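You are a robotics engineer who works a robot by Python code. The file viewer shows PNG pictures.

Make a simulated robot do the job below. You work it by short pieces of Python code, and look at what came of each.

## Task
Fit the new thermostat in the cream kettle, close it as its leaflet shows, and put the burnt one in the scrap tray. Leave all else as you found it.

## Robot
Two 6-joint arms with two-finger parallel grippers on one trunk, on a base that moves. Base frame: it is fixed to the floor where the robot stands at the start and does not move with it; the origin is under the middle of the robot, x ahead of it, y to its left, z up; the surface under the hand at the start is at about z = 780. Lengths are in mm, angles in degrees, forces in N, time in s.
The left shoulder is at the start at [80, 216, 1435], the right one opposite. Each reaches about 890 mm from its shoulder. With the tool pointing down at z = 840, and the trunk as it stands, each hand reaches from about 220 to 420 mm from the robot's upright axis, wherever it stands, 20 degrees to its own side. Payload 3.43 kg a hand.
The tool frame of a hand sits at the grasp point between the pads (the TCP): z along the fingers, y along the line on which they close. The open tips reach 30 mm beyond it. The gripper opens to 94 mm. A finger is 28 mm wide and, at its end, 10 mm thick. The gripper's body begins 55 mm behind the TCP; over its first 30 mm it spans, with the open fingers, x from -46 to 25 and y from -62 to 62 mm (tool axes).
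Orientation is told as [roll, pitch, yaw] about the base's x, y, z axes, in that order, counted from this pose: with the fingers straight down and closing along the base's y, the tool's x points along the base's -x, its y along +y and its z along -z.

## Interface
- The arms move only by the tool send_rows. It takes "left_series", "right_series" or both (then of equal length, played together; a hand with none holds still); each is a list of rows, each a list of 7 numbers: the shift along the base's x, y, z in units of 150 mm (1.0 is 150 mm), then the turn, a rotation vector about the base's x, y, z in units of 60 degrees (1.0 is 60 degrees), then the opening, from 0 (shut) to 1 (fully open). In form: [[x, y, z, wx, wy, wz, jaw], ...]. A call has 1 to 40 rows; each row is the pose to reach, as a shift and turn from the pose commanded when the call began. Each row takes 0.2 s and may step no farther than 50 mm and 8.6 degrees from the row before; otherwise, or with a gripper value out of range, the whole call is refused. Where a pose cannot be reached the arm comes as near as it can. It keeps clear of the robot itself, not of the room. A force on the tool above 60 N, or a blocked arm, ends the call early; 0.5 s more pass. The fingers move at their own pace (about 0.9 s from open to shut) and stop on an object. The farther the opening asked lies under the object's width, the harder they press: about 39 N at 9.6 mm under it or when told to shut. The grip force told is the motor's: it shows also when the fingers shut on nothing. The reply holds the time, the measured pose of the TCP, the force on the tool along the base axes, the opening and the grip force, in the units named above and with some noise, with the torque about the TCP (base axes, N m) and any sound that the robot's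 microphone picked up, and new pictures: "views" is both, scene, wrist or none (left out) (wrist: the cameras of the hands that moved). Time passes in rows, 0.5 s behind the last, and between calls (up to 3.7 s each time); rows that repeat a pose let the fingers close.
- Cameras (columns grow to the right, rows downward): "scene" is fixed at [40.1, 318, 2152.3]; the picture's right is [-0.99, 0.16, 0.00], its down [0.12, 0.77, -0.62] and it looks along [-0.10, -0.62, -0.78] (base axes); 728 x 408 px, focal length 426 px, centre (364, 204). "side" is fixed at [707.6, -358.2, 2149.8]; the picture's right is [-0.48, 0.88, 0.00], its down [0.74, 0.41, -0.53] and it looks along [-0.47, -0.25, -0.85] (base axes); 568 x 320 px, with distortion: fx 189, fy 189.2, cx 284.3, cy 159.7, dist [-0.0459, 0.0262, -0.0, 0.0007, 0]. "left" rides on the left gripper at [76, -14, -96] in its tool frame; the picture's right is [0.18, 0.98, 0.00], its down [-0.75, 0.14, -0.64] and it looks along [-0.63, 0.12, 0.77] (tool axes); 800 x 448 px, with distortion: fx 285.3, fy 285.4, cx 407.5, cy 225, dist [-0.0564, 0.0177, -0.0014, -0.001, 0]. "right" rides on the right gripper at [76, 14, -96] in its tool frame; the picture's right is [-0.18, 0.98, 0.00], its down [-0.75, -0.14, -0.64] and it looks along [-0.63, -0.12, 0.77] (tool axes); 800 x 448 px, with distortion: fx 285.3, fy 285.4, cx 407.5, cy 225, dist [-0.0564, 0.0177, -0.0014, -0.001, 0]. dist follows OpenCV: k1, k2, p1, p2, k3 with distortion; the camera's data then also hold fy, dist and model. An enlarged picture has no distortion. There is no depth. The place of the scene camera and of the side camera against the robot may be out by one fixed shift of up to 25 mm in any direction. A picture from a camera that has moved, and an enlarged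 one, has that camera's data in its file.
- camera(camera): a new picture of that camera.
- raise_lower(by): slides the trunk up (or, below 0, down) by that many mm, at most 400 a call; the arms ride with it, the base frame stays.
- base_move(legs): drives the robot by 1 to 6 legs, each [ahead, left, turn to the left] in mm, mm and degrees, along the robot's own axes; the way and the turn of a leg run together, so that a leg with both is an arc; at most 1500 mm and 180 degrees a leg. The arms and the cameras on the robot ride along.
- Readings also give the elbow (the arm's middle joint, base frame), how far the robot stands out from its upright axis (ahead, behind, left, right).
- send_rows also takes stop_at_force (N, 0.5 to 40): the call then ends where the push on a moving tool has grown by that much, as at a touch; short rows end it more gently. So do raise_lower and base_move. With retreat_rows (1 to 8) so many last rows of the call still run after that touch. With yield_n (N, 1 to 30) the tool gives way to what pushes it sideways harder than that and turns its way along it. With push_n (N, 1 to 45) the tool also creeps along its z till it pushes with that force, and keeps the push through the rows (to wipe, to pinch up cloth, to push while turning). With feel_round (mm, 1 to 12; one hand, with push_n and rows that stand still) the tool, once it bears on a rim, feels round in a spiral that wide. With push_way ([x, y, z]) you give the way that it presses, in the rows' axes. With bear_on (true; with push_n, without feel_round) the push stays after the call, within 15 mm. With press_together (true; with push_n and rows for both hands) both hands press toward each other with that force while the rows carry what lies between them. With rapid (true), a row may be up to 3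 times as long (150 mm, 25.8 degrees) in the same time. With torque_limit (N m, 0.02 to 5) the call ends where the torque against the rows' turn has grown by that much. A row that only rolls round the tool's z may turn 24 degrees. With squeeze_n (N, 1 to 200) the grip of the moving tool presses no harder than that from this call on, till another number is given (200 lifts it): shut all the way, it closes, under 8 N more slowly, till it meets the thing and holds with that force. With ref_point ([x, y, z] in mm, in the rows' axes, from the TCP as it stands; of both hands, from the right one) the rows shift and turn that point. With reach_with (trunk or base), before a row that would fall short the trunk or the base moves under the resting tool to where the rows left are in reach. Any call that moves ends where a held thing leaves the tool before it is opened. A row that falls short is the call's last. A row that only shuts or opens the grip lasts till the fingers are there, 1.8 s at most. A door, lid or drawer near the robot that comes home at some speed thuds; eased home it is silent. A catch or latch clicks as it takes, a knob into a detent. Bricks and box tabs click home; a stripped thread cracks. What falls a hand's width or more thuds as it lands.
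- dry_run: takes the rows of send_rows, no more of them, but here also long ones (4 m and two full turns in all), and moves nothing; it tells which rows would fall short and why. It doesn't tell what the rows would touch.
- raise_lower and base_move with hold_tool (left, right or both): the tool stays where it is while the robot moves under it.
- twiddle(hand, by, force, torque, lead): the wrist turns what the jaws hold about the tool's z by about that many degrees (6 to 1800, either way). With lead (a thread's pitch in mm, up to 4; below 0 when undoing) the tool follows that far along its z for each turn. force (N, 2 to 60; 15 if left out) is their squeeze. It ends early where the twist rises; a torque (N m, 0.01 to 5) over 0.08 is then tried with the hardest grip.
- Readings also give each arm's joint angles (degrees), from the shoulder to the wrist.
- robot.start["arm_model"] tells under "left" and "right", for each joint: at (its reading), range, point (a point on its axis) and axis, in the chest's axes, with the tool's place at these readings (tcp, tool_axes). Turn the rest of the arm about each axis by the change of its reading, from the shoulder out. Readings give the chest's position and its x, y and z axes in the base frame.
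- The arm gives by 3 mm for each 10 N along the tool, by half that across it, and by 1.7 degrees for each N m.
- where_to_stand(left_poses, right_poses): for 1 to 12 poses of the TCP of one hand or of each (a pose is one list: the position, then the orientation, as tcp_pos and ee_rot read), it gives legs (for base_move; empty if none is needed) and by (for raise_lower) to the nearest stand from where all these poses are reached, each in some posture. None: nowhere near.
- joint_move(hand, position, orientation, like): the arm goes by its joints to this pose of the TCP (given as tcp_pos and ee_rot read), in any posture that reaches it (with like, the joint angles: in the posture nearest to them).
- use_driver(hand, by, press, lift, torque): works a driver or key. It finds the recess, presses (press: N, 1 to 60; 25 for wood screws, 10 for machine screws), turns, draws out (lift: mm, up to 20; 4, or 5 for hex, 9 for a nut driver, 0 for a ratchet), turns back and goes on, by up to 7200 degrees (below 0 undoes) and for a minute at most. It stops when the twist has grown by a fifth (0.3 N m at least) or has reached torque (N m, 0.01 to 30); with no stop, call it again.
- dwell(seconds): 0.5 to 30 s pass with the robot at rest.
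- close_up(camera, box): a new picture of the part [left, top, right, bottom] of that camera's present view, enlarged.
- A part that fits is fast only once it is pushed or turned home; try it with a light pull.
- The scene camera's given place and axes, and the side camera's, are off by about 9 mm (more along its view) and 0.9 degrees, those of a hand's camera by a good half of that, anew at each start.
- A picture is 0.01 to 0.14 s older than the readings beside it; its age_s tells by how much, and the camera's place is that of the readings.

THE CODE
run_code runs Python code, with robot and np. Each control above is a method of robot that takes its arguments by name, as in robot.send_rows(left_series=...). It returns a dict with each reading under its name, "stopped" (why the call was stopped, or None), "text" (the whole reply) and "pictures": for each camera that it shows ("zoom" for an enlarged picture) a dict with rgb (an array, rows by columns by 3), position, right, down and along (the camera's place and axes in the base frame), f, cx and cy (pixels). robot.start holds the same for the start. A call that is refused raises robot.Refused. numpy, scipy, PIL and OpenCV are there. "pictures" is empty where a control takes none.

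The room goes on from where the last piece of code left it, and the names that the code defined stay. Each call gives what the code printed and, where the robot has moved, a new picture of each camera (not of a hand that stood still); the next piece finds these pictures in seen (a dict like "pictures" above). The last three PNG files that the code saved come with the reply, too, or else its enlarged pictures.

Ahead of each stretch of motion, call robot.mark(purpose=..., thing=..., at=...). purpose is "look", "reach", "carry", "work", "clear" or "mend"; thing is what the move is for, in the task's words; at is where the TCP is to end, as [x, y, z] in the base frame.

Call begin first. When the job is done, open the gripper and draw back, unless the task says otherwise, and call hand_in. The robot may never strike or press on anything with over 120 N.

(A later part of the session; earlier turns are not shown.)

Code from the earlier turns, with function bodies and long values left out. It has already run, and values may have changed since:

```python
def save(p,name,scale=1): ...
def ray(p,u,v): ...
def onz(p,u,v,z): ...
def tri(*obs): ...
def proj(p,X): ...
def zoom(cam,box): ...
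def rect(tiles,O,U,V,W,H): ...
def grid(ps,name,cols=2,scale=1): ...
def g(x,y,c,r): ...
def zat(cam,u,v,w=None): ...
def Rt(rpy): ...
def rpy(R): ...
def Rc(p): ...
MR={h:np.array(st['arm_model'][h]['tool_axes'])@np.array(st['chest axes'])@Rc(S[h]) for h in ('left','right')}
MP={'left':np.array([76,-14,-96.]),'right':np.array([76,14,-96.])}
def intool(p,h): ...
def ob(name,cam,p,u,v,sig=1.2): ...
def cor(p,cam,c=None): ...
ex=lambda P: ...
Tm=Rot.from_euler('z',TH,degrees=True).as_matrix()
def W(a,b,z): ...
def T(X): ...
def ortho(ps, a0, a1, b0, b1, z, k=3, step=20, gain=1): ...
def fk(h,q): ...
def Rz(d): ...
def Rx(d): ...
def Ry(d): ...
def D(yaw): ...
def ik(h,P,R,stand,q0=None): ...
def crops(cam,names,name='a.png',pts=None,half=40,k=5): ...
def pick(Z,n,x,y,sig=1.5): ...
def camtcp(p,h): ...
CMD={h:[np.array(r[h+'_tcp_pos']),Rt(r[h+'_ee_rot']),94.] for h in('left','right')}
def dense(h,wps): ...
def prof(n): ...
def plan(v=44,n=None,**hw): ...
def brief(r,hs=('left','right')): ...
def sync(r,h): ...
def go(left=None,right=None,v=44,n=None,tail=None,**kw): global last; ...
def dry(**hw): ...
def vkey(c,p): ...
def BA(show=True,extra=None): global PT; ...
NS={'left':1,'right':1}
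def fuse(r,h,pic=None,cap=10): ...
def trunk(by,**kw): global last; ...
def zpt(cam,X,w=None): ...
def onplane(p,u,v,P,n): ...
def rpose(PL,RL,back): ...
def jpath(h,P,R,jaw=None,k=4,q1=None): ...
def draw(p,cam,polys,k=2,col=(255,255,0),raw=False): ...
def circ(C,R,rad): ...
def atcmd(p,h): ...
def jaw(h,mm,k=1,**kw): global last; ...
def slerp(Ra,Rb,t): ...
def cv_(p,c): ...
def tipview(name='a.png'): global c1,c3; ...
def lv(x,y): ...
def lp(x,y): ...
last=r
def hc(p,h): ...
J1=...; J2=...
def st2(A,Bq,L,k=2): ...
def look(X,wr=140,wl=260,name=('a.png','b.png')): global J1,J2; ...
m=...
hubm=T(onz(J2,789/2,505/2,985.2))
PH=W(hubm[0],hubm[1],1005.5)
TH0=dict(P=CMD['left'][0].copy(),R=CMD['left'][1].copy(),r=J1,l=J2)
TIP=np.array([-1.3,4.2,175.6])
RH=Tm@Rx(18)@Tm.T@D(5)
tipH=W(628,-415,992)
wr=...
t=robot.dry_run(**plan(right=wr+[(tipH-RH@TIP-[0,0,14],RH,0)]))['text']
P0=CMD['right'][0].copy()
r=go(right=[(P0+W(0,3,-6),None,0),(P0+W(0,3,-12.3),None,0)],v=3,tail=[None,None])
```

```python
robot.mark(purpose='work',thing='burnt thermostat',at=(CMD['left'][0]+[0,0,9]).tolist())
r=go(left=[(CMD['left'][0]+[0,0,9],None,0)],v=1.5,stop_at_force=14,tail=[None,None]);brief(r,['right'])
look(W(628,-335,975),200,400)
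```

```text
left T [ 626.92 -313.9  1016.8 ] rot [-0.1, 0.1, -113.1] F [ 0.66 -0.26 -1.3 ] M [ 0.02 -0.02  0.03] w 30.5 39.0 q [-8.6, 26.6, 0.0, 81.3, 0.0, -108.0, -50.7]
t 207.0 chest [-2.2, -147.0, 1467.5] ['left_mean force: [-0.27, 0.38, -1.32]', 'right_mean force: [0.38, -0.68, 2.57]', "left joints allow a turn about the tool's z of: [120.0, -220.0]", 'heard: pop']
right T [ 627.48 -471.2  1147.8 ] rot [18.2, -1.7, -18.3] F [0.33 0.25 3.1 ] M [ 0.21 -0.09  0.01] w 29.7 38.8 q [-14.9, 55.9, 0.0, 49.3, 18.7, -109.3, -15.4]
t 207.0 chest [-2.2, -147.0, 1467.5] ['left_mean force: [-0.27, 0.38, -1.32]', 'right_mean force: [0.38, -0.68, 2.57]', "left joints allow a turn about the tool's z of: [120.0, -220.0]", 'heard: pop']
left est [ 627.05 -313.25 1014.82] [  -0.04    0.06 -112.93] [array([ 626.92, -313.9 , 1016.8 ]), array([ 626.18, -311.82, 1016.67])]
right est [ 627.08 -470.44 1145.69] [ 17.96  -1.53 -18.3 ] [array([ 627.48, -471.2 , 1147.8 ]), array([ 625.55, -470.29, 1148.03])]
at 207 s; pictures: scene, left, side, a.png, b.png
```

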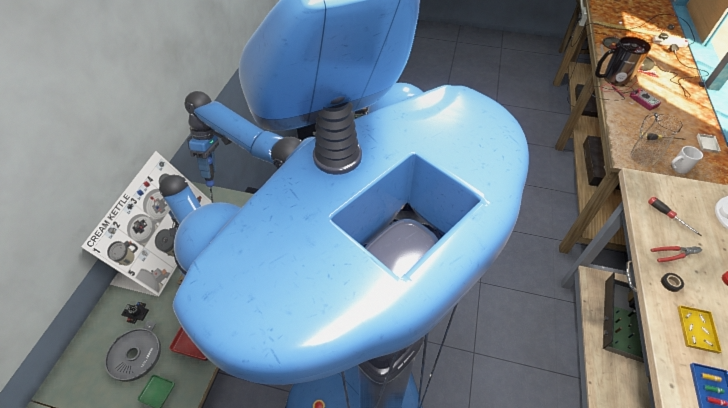

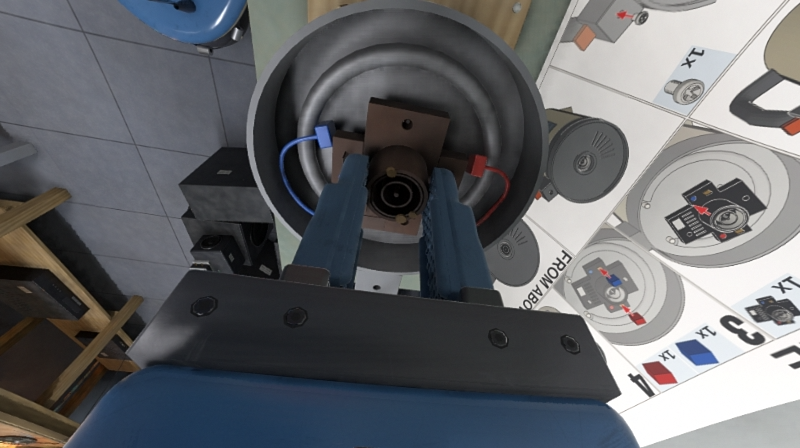

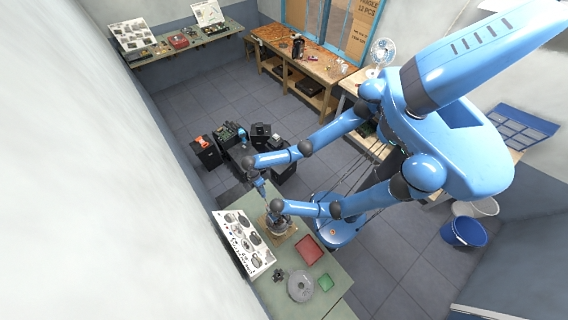

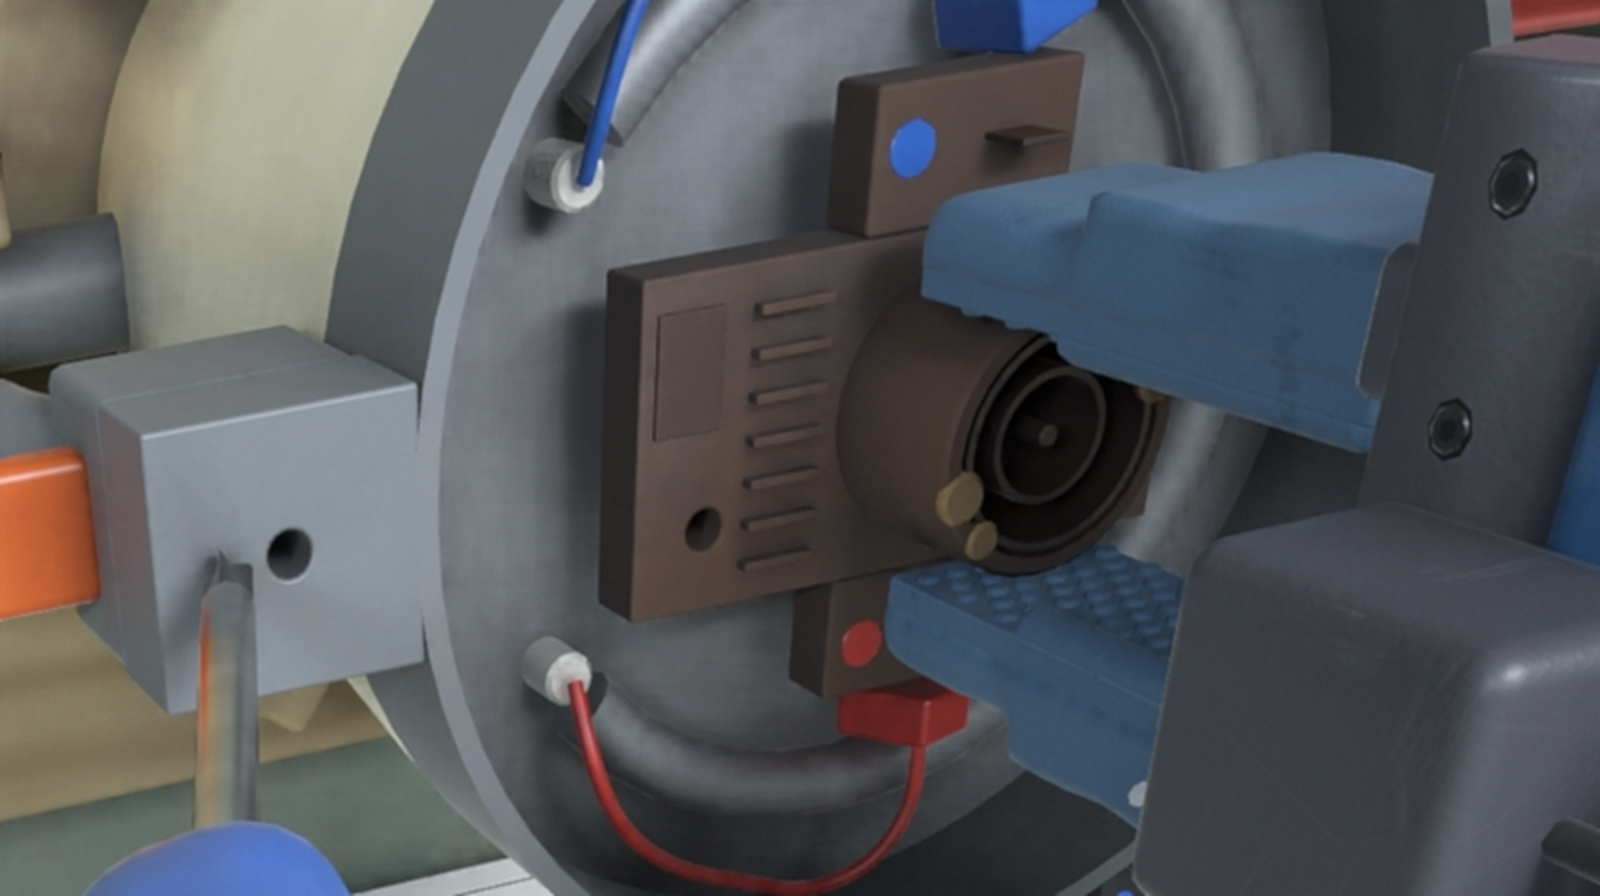

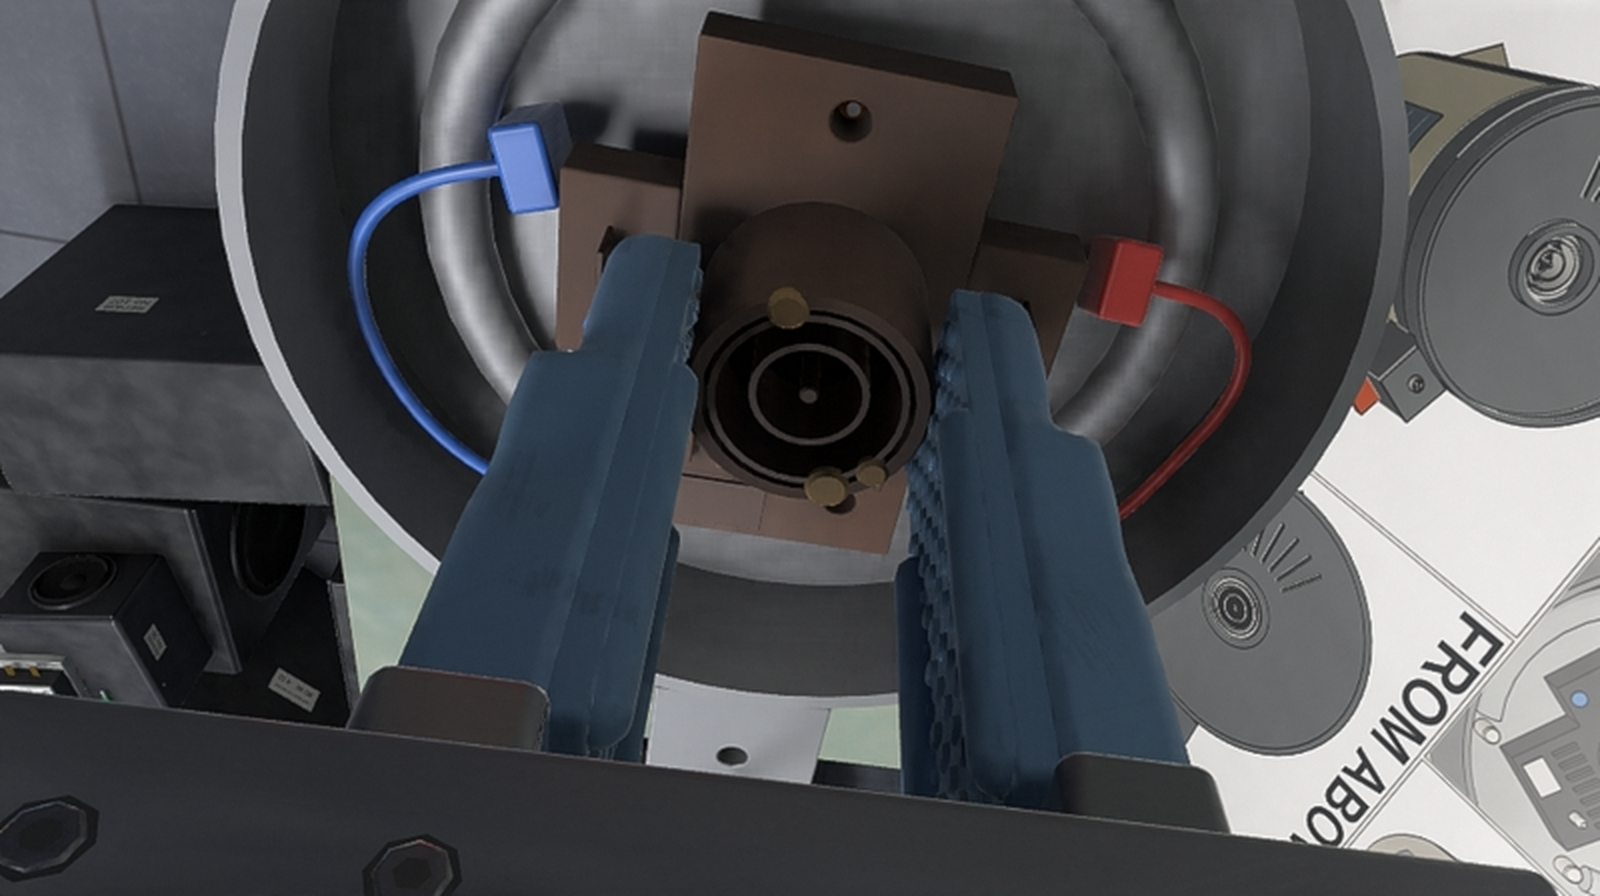

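```python
TH1=dict(P=CMD['left'][0].copy(),R=CMD['left'][1].copy(),r=J1,l=J2)
base=robot.camera(camera='right')['pictures']['right']
def simcam(P,R,h='right'):
    q=dict(base);q['position']=P+R@MP[h];q['right'],q['down'],q['along']=(R@MR[h]).T;return cor(q,h)
for P in (W(590,-555,1050),W(600,-545,1050)):
  for tilt in (10,18):
    for yaw in (10,25,35):
        R=Tm@Rx(tilt)@Tm.T@D(yaw);q=simcam(P,R)
        print(T(P),tilt,yaw,'cam',T(q['position']).round(),'tip',T(P+R@TIP).round(),proj(q,[W(598,-310,970),W(656,-310,970),W(628,-407,985)]).round().tolist(),[ik('right',P,R,(-3,-147,-53.8,z),last['right_joint angles']) for z in (1467,1360)])
```

```text
[ 590. -555. 1050.] 10 10 cam [ 512. -572. 1141.] tip [ 591. -520.  878.] [[697.0, 132.0], [657.0, 193.0], [587.0, 186.0]] [(array([ -9.,  50.,   0.,  45.,   9., -99., -30.]), np.float64(0.0)), (array([  -9.,   53.,    0.,   59.,   10., -115.,  -28.]), np.float64(0.0))]
[ 590. -555. 1050.] 10 25 cam [ 515. -592. 1137.] tip [ 589. -520.  878.] [[646.0, 194.0], [605.0, 239.0], [555.0, 221.0]] [(array([ -9.,  50.,   0.,  45.,   9., -99., -45.]), np.float64(0.0)), (array([  -9.,   53.,    0.,   59.,   10., -115.,  -43.]), np.float64(0.0))]
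[ 590. -555. 1050.] 10 35 cam [ 520. -604. 1135.] tip [ 589. -520.  878.] [[613.0, 224.0], [571.0, 261.0], [532.0, 238.0]] [(array([ -9.,  50.,   0.,  45.,   9., -99., -55.]), np.float64(0.0)), (array([  -9.,   53.,    0.,   59.,   10., -115.,  -53.]), np.float64(0.0))]
[ 590. -555. 1050.] 18 10 cam [ 512. -584. 1137.] tip [ 591. -497.  884.] [[648.0, 118.0], [619.0, 176.0], [560.0, 174.0]] [(array([ -7.,  53.,   0.,  37.,  17., -97., -33.]), np.float64(0.0)), (array([  -7.,   55.,    0.,   53.,   18., -114.,  -27.]), np.float64(0.0))]
[ 590. -555. 1050.] 18 25 cam [ 515. -604. 1131.] tip [ 589. -497.  884.] [[612.0, 172.0], [577.0, 217.0], [534.0, 205.0]] [(array([ -7.,  53.,   0.,  37.,  17., -97., -48.]), np.float64(0.0)), (array([  -7.,   55.,    0.,   53.,   18., -114.,  -42.]), np.float64(0.0))]
[ 590. -555. 1050.] 18 35 cam [ 520. -616. 1127.] tip [ 589. -497.  884.] [[585.0, 200.0], [548.0, 237.0], [514.0, 220.0]] [(array([ -7.,  53.,   0.,  37.,  17., -97., -58.]), np.float64(0.0)), (array([  -7.,   55.,    0.,   53.,   18., -114.,  -52.]), np.float64(0.0))]
[ 600. -545. 1050.] 10 10 cam [ 522. -562. 1141.] tip [ 601. -510.  878.] [[694.0, 120.0], [654.0, 185.0], [581.0, 176.0]] [(array([-10.,  52.,   0.,  42.,   9., -97., -30.]), np.float64(0.0)), (array([ -10.,   54.,    0.,   56.,   10., -113.,  -27.]), np.float64(0.0))]
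[ 600. -545. 1050.] 10 25 cam [ 525. -582. 1137.] tip [ 599. -510.  878.] [[647.0, 183.0], [604.0, 231.0], [552.0, 210.0]] [(array([-10.,  52.,   0.,  42.,   9., -97., -45.]), np.float64(0.0)), (array([ -10.,   54.,    0.,   56.,   10., -113.,  -42.]), np.float64(0.0))]
[ 600. -545. 1050.] 10 35 cam [ 530. -594. 1135.] tip [ 599. -510.  878.] [[616.0, 215.0], [572.0, 254.0], [532.0, 228.0]] [(array([-10.,  52.,   0.,  42.,   9., -97., -55.]), np.float64(0.0)), (array([ -10.,   54.,    0.,   56.,   10., -113.,  -52.]), np.float64(0.0))]
[ 600. -545. 1050.] 18 10 cam [ 522. -574. 1137.] tip [ 601. -487.  884.] [[646.0, 108.0], [616.0, 169.0], [554.0, 165.0]] [(array([ -8.,  56.,   0.,  32.,  17., -95., -32.]), np.float64(0.0)), (array([  -8.,   56.,    0.,   51.,   18., -113.,  -27.]), np.float64(0.0))]
[ 600. -545. 1050.] 18 25 cam [ 525. -594. 1131.] tip [ 599. -487.  884.] [[612.0, 163.0], [576.0, 210.0], [531.0, 195.0]] [(array([ -8.,  56.,   0.,  32.,  17., -95., -47.]), np.float64(0.0)), (array([  -8.,   56.,    0.,   51.,   18., -113.,  -42.]), np.float64(0.0))]
[ 600. -545. 1050.] 18 35 cam [ 530. -606. 1127.] tip [ 599. -487.  884.] [[588.0, 192.0], [549.0, 231.0], [513.0, 211.0]] [(array([ -8.,  56.,   0.,  32.,  17., -95., -57.]), np.float64(0.0)), (array([  -8.,   56.,    0.,   51.,   18., -113.,  -52.]), np.float64(0.0))]
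at 207 s; pictures: none, as the robot has not moved
```

```python
P0=CMD['left'][0].copy()
robot.mark(purpose='carry',thing='burnt thermostat',at=W(562,-72,835).tolist())
r=go(left=[(P0+[0,0,11],None,0)],v=5)
look(W(628,-320,975),200,400);TH2=dict(P=CMD['left'][0].copy(),R=CMD['left'][1].copy(),r=J1,l=J2);grid([J1,J2],'c.png')
P0=CMD['left'][0].copy()
RP=Tm@Rx(12)@Tm.T@D(22);PP=W(595,-552,1050);Ra=CMD['right'][1]
wr=[(CMD['right'][0]+[0,0,12],None,0)]+[(tp-slerp(Ra,RP,u)@TIP,slerp(Ra,RP,u),0) for tp,u in((W(614,-465,994),.25),(W(598,-505,950),.6))]+[(PP,RP,0)]
wl=[(P0+[0,0,18],None,0),(W(645,-255,1048),D(-88),0),(W(665,-185,1036),D(-80),0),(W(625,-125,950),D(-62),0),(W(566,-75,880),D(-47),0),(W(562,-72,843),D(-45),0)]
p=plan(left=wl,right=wr,v=36);t=robot.dry_run(**p)['text'];print(len(p['left_series']),t)
if t.startswith('every'):
    r=go(left=wl,right=wr,v=36);fuse(r,'left');NS['right']=3
    r=go(left=[(CMD['left'][0]-[0,0,13],None,0)],v=3,stop_at_force=2.5)
    NS['left']=2;fuse(r,'left',robot.camera(camera='left')['pictures']['left'])
    J1=zpt('right',W(628,-315,965),170);fuse(r,'right',J1);J1=hc(J1,'right');J3=cor(zpt('side',W(628,-320,970),60),'side');save(J1,'a.png',2);save(J3,'b.png',2)
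```

```text
left T [ 626.73 -313.44 1027.  ] rot [-0.1, 0.1, -113.1] F [ 0.94 -1.45 -0.3 ] M [ 0.03 -0.01 -0.04] w 30.5 38.9 q [-8.8, 27.1, 0.0, 82.4, 0.0, -109.6, -50.6]
t 208.3 chest [-2.2, -147.0, 1467.5] ["left joints allow a turn about the tool's z of: [120.0, -220.0]"]
left est [ 626.9  -313.3  1026.08] [  -0.05    0.06 -112.95] [array([ 626.73, -313.44, 1027.  ]), array([ 625.83, -313.63, 1027.31])]
right est [ 627.02 -470.44 1145.79] [ 17.97  -1.54 -18.3 ] [array([ 626.49, -470.42, 1147.  ]), array([ 625.53, -470.28, 1148.11])]
14 every row is in reach
left T [561.67 -72.23 845.2 ] rot [0.1, 0.1, -67.9] F [-0.22  0.01  0.  ] M [-0.02 -0.04 -0.02] w 30.5 39.1 q [16.7, -2.3, 0.0, 89.3, 0.0, -87.0, -30.9]
right T [ 595.01 -550.82 1049.4 ] rot [10.9, -4.3, -1.7] F [ 0.1 -0.5 -0.8] M [-0.01 -0.01 -0.02] w 29.7 39.1 q [-9.0, 51.1, 0.0, 42.4, 10.9, -97.8, -42.3]
t 211.5 chest [-2.1, -147.2, 1467.5] ["left joints allow a turn about the tool's z of: [140.0, -200.0]", "right joints allow a turn about the tool's z of: [210.0, -130.0]"]
left est [561.97 -72.02 843.22] [  0.01   0.01 -68.08] [array([561.67, -72.23, 845.2 ])]
STOPPED stopped in row 6 (left hand): the force on the tool changed by as much as was asked; the commanded pose now lies on the row's line, as far along as the tool got
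left T [563.33 -72.28 837.2 ] rot [0.1, 0.1, -68.0] F [-0.05 -0.13  0.2 ] M [0.   0.   0.02] w 30.5 38.8 q [16.7, -1.9, 0.0, 87.6, 0.0, -85.6, -31.0]
t 213.1 chest [-1.5, -147.4, 1467.4] ["left joints allow a turn about the tool's z of: [140.0, -200.0]", "stopped in row 6 (left hand): the force on the tool changed by as much as was asked; the commanded pose now lies on the row's line, as far along as the tool got"]
left est [562.67 -72.51 837.43] [  0.08   0.05 -67.98] [array([563.33, -72.28, 837.2 ]), array([560.71, -73.19, 838.14])]
right est [ 594.93 -551.56 1049.81] [11.03 -4.37 -1.6 ] [array([ 595.55, -550.81, 1049.3 ]), array([ 594.12, -550.98, 1049.74])]
at 213 s; pictures: scene, right, left, side, c.png, a.png, b.png
```

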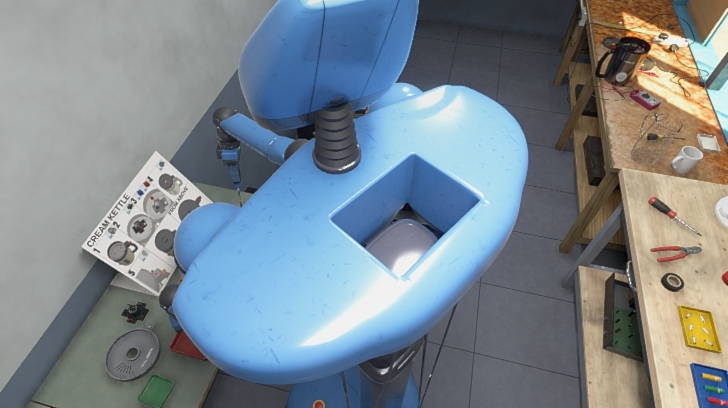

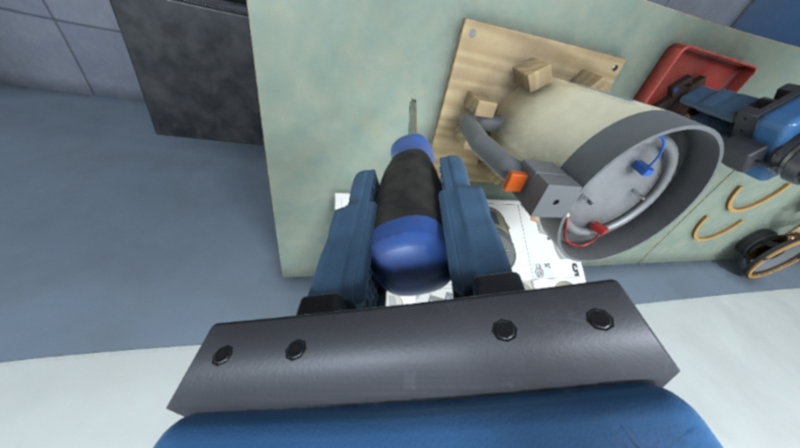

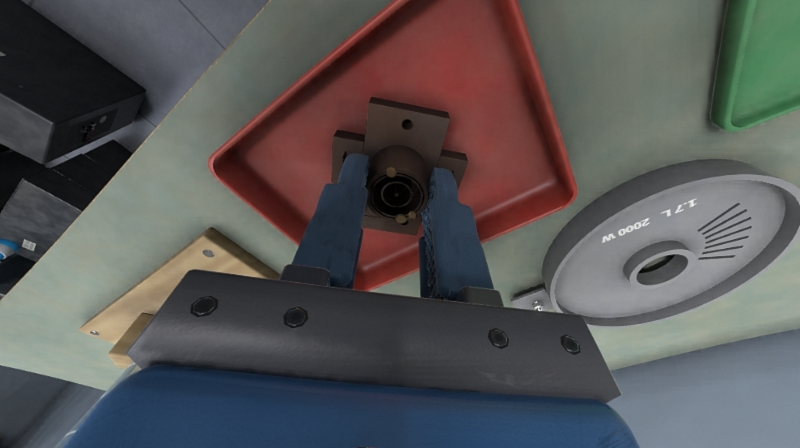

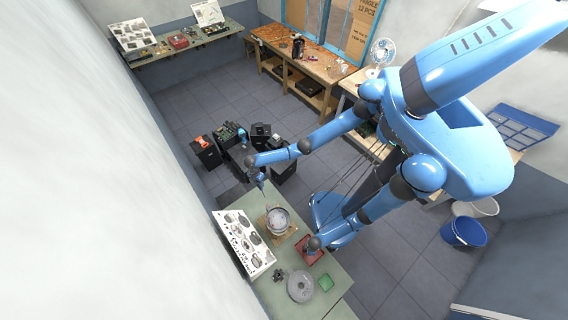

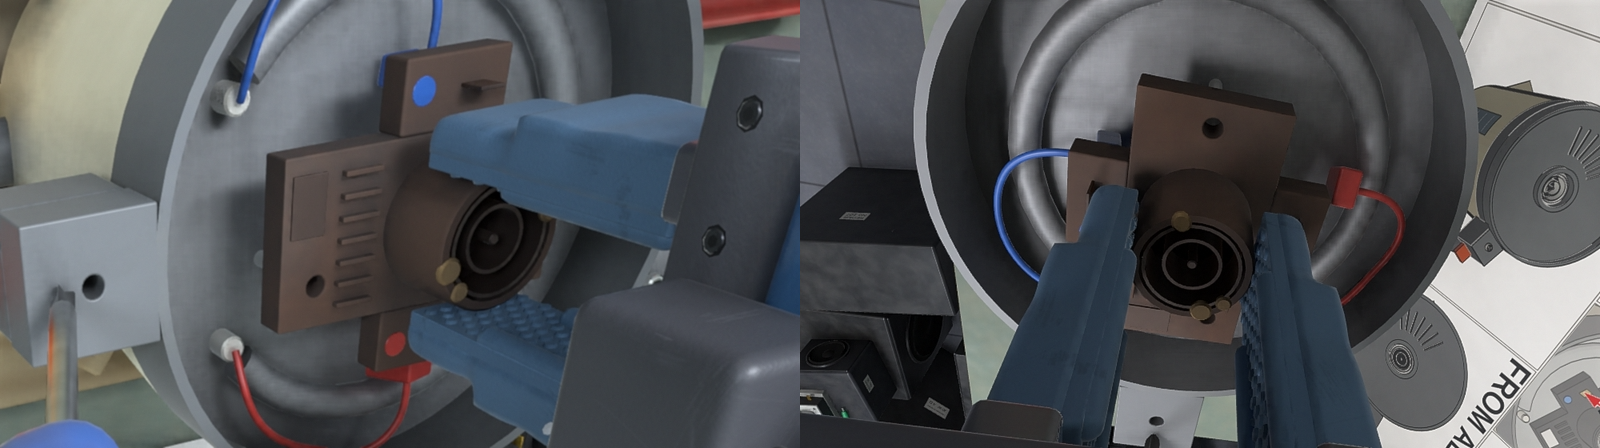

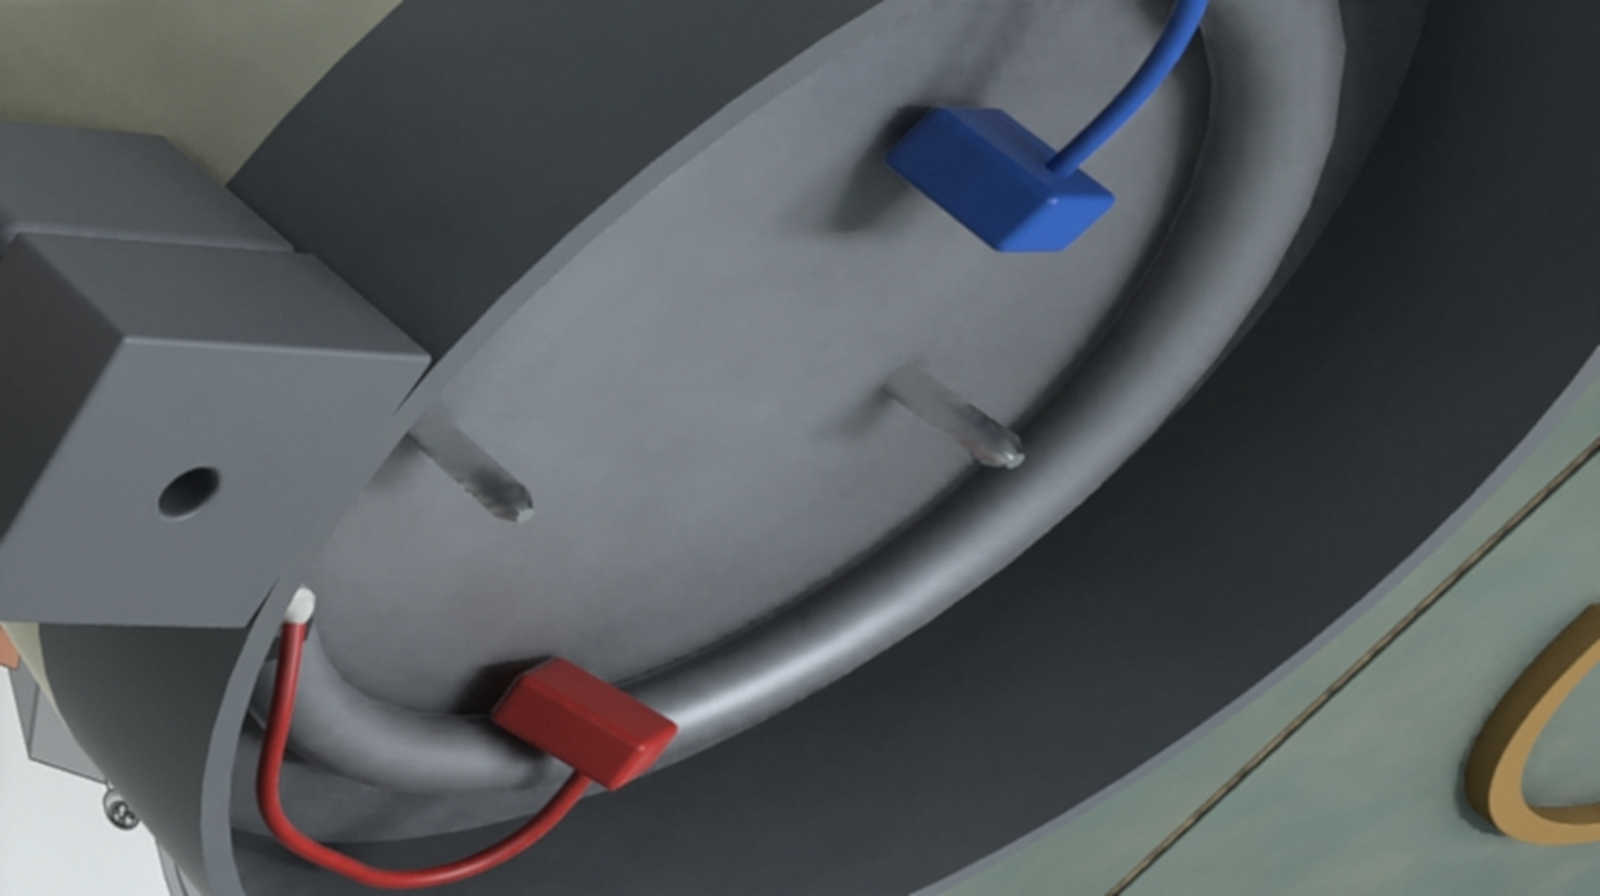

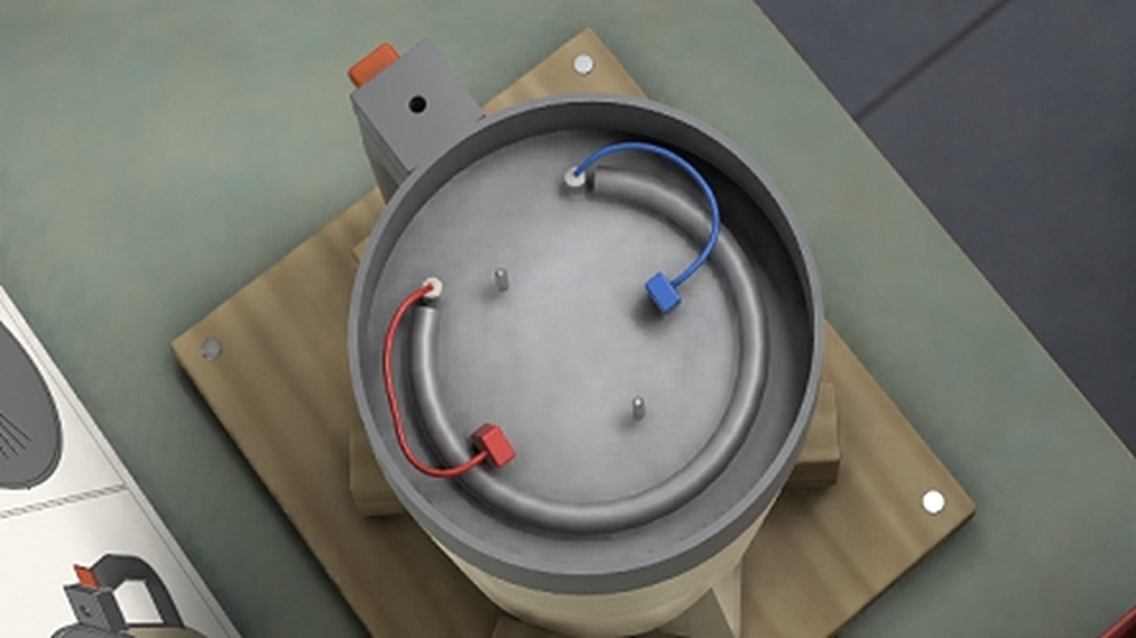

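```python
m=st2(J1,J3,(('p1',(1016,460),(638,401)),('p2',(525,514),(501,272)),('hole',(189,493),(417,104)),('Btop',(1058,225),(660,290)),('Rtop',(645,758),(497,450))))
for n,uv in (('B-a-b',(1052,200)),('B+a-b',(999,250))): print(n,T(onz(J1,uv[0]/2,uv[1]/2,m['Btop'][2]+1)))
EM=dict(m=m,r=J1,s=J3)
P0=CMD['left'][0].copy()
robot.mark(purpose='clear',thing='burnt thermostat',at=(P0+[0,0,40]).tolist())
r=jaw('left',44)
NT=W(805.3,-82.3,0)
wl=[(P0+[0,0,35],None,44),(W(660,-77,930),D(-25),44),(NT+[0,0,965],D(1),44)]
t=robot.dry_run(**plan(left=wl))['text'];print(t)
if t.startswith('every'):
    robot.mark(purpose='reach',thing='new thermostat',at=(NT+[0,0,832]).tolist())
    r=go(left=wl);fuse(r,'left')
    r=trunk(-108,hold_tool='right')
    J2=hc(zpt('left',NT+[0,0,795],330),'left');save(J2,'a.png',2);J3=cor(zpt('scene',NT+[0,0,810],90),'scene');save(J3,'b.png',2)
```

```text
p1 [ 626.81 -285.    968.41] [0.1, 0.1]
p2 [ 636.85 -346.03  968.15] [0.3, 0.3]
hole [ 627.11 -405.16  981.01] [0.3, 0.3]
Btop [ 599.   -308.45  968.83] [0.2, 0.2]
Rtop [ 671.56 -300.93  968.4 ] [0.1, 0.1]
B-a-b [ 595.79 -313.5   969.83]
B+a-b [ 601.57 -314.85  969.83]
left T [562.61 -73.67 838.5 ] rot [0.1, 0.1, -68.0] F [-0.35  0.07  0.3 ] M [-0.   -0.02 -0.02] w 44.7 0.1 q [16.6, -1.9, 0.0, 87.6, 0.0, -85.7, -30.9]
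t 214.2 chest [-2.0, -147.2, 1467.5] ['left_mean force: [0.15, 0.17, -0.18]', 'right_mean force: [0.08, 0.03, -0.99]', "left joints allow a turn about the tool's z of: [140.0, -200.0]"]
every row is in reach
left T [804.81 -82.02 965.9 ] rot [0.1, -0.4, -22.0] F [-0.16  0.37  0.  ] M [-0.01 -0.02  0.02] w 44.7 0.1 q [21.5, 39.6, 0.0, 49.8, -0.2, -89.0, 10.2]
t 216.7 chest [-2.0, -147.3, 1467.5] ["left joints allow a turn about the tool's z of: [180.0, -160.0]"]
left est [805.2  -82.24 965.18] [  0.02  -0.08 -22.08] [array([804.81, -82.02, 965.9 ])]
left est [803.72 -82.76 857.93] [  0.1   -0.31 -22.1 ] [array([803.56, -82.66, 858.  ]), array([802.39, -83.37, 858.62])]
right est [ 594.57 -550.75 1049.95] [10.94 -4.31 -1.67] [array([ 595.21, -550.52, 1049.9 ]), array([ 593.56, -550.19, 1050.14])]
left T [803.56 -82.66 858.  ] rot [0.1, -0.5, -22.1] F [-0.43  1.01 -1.5 ] M [-0.01  0.01  0.  ] w 44.7 0.1 q [21.5, 39.5, 0.0, 49.8, -0.2, -89.0, 10.1]
right T [ 595.21 -550.52 1049.9 ] rot [10.9, -4.4, -1.7] F [-0.18 -0.08  0.3 ] M [-0.03 -0.01 -0.03] w 29.7 38.9 q [-9.0, 53.7, 0.0, 56.8, 11.9, -114.4, -38.7]
t 219.0 chest [-2.1, -146.9, 1360.2] []
at 219 s; pictures: scene, left, side, a.png, b.png
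```

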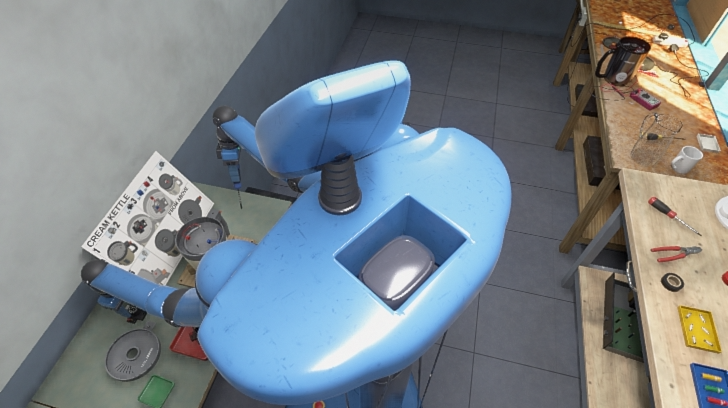

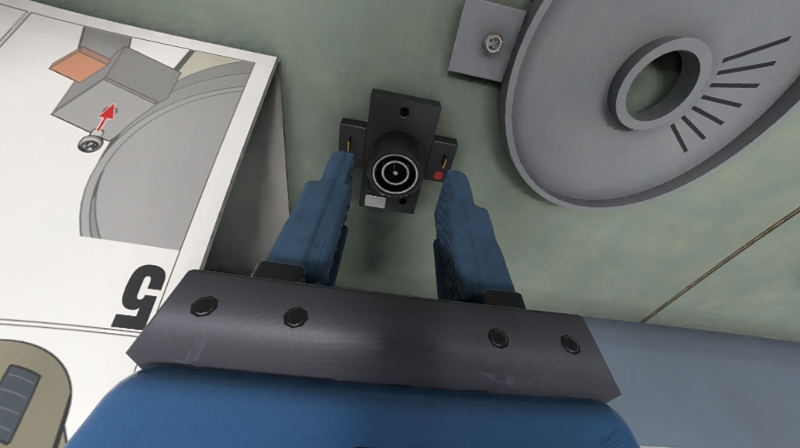

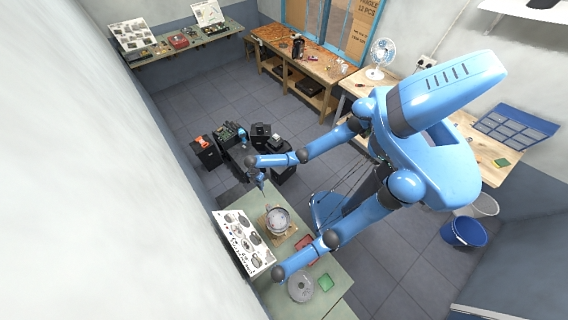

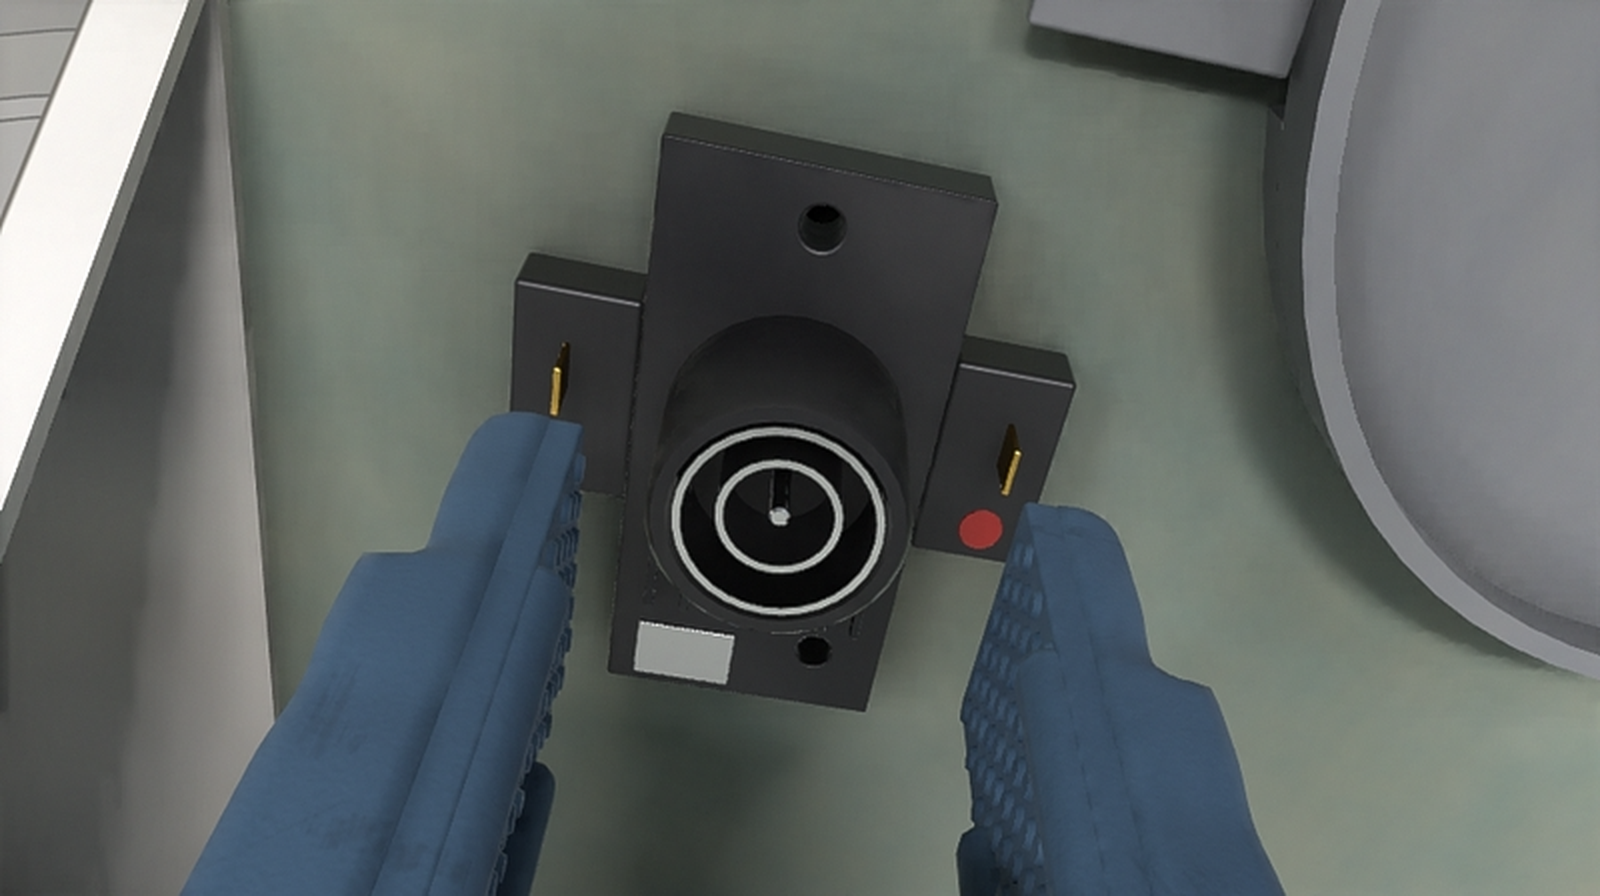

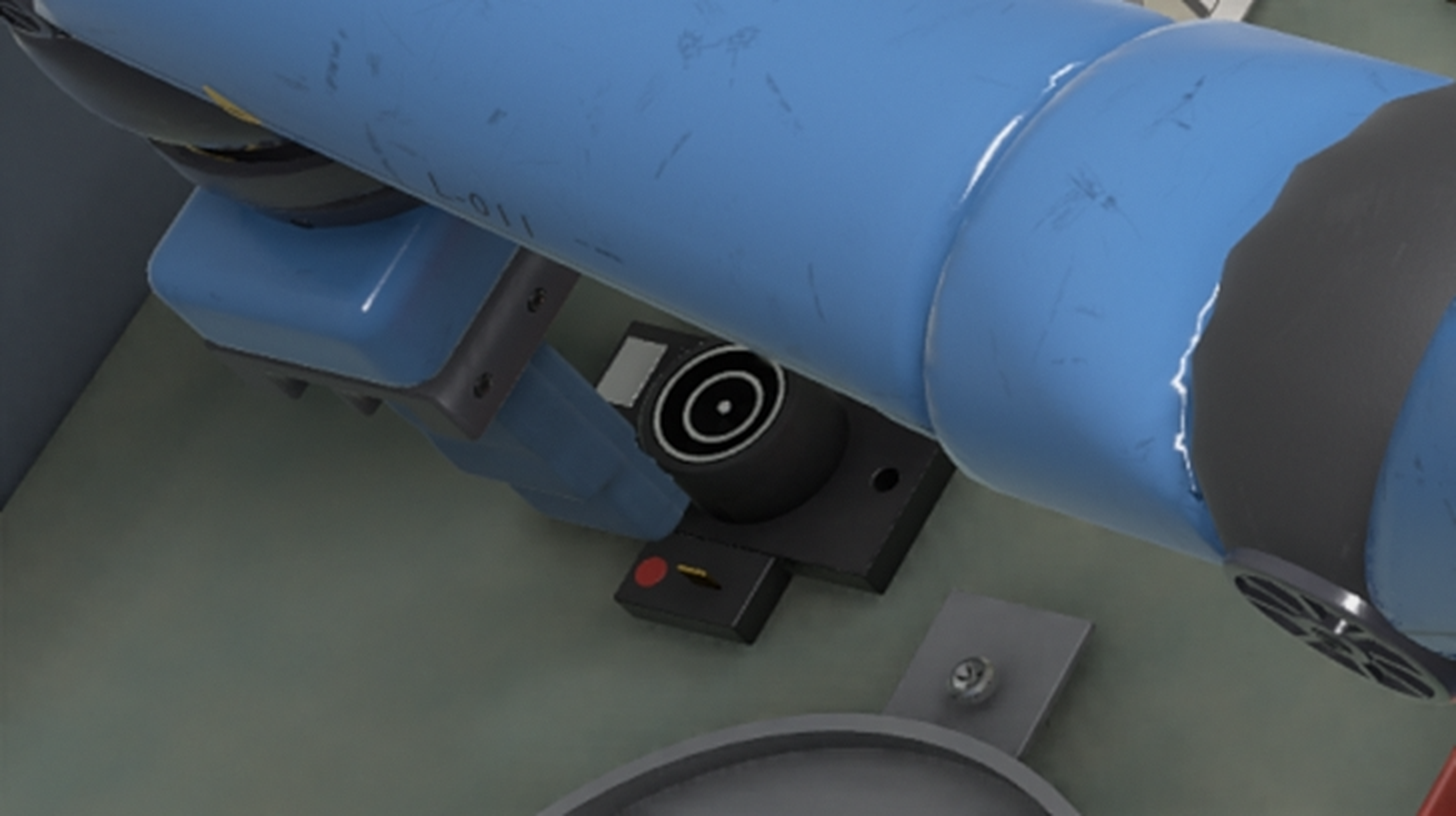

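```python
zt=789.7
pix={'c1':(663,136),'c2':(997,203),'c3':(866,711),'c4':(609,671),'h1':(822.5,229),'h2':(814,650)}
Q={n:T(onz(J2,u/2,v/2,zt)) for n,(u,v) in pix.items()};Q['pin']=T(onz(J2,779.5/2,516.5/2,zt+22))
for n in Q: print(n,Q[n])
ang=np.degrees(np.arctan2(*((Q['c4']-Q['c1']+Q['c3']-Q['c2'])[[1,0]])));print(ang,np.linalg.norm(Q['h1']-Q['h2']),np.linalg.norm(Q['c1']-Q['c2']))
PN=W(Q['pin'][0],Q['pin'][1],zt+43)
assert np.linalg.norm(Q['pin'][:2]-[805.3,-82.3])<3
dry(left=[(PN,D(ang),42)])
r=go(left=[(PN,D(ang),42)],v=14,tail=[42,0,0],squeeze_n=200)
J2=zpt('left',PN-[0,0,40],330);fuse(r,'left',J2);J2=hc(J2,'left');save(J2,'a.png',2)
```

```text
c1 [ 772.86 -104.2   789.7 ]
c2 [772.16 -64.89 789.7 ]
c3 [849.2  -63.42 789.7 ]
c4 [ 849.77 -102.87  789.7 ]
h1 [779.31 -84.35 789.7 ]
h2 [839.59 -73.47 789.7 ]
pin [805.94 -83.93 811.7 ]
1.0423519955612652 61.26206155357443 39.31162571486525
1 rows every row is in reach
left T [805.15 -83.83 832.8 ] rot [0.0, 0.4, -22.2] F [-0.42  1.24  0.6 ] M [ 0.   -0.03  0.02] w 30.4 39.0 q [21.4, 42.2, 0.0, 40.3, 0.0, -82.7, 10.2]
t 221.3 chest [-2.1, -147.1, 1360.2] ['left_mean force: [-0.03, -0.12, -0.04]', 'right_mean force: [0.08, 0.1, -0.8]', "left joints allow a turn about the tool's z of: [180.0, -160.0]"]
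left est [805.55 -84.08 832.73] [  0.01   0.12 -22.09] [array([805.15, -83.83, 832.8 ]), array([804.8 , -84.75, 832.76])]
at 221 s; pictures: scene, left, side, a.png
```

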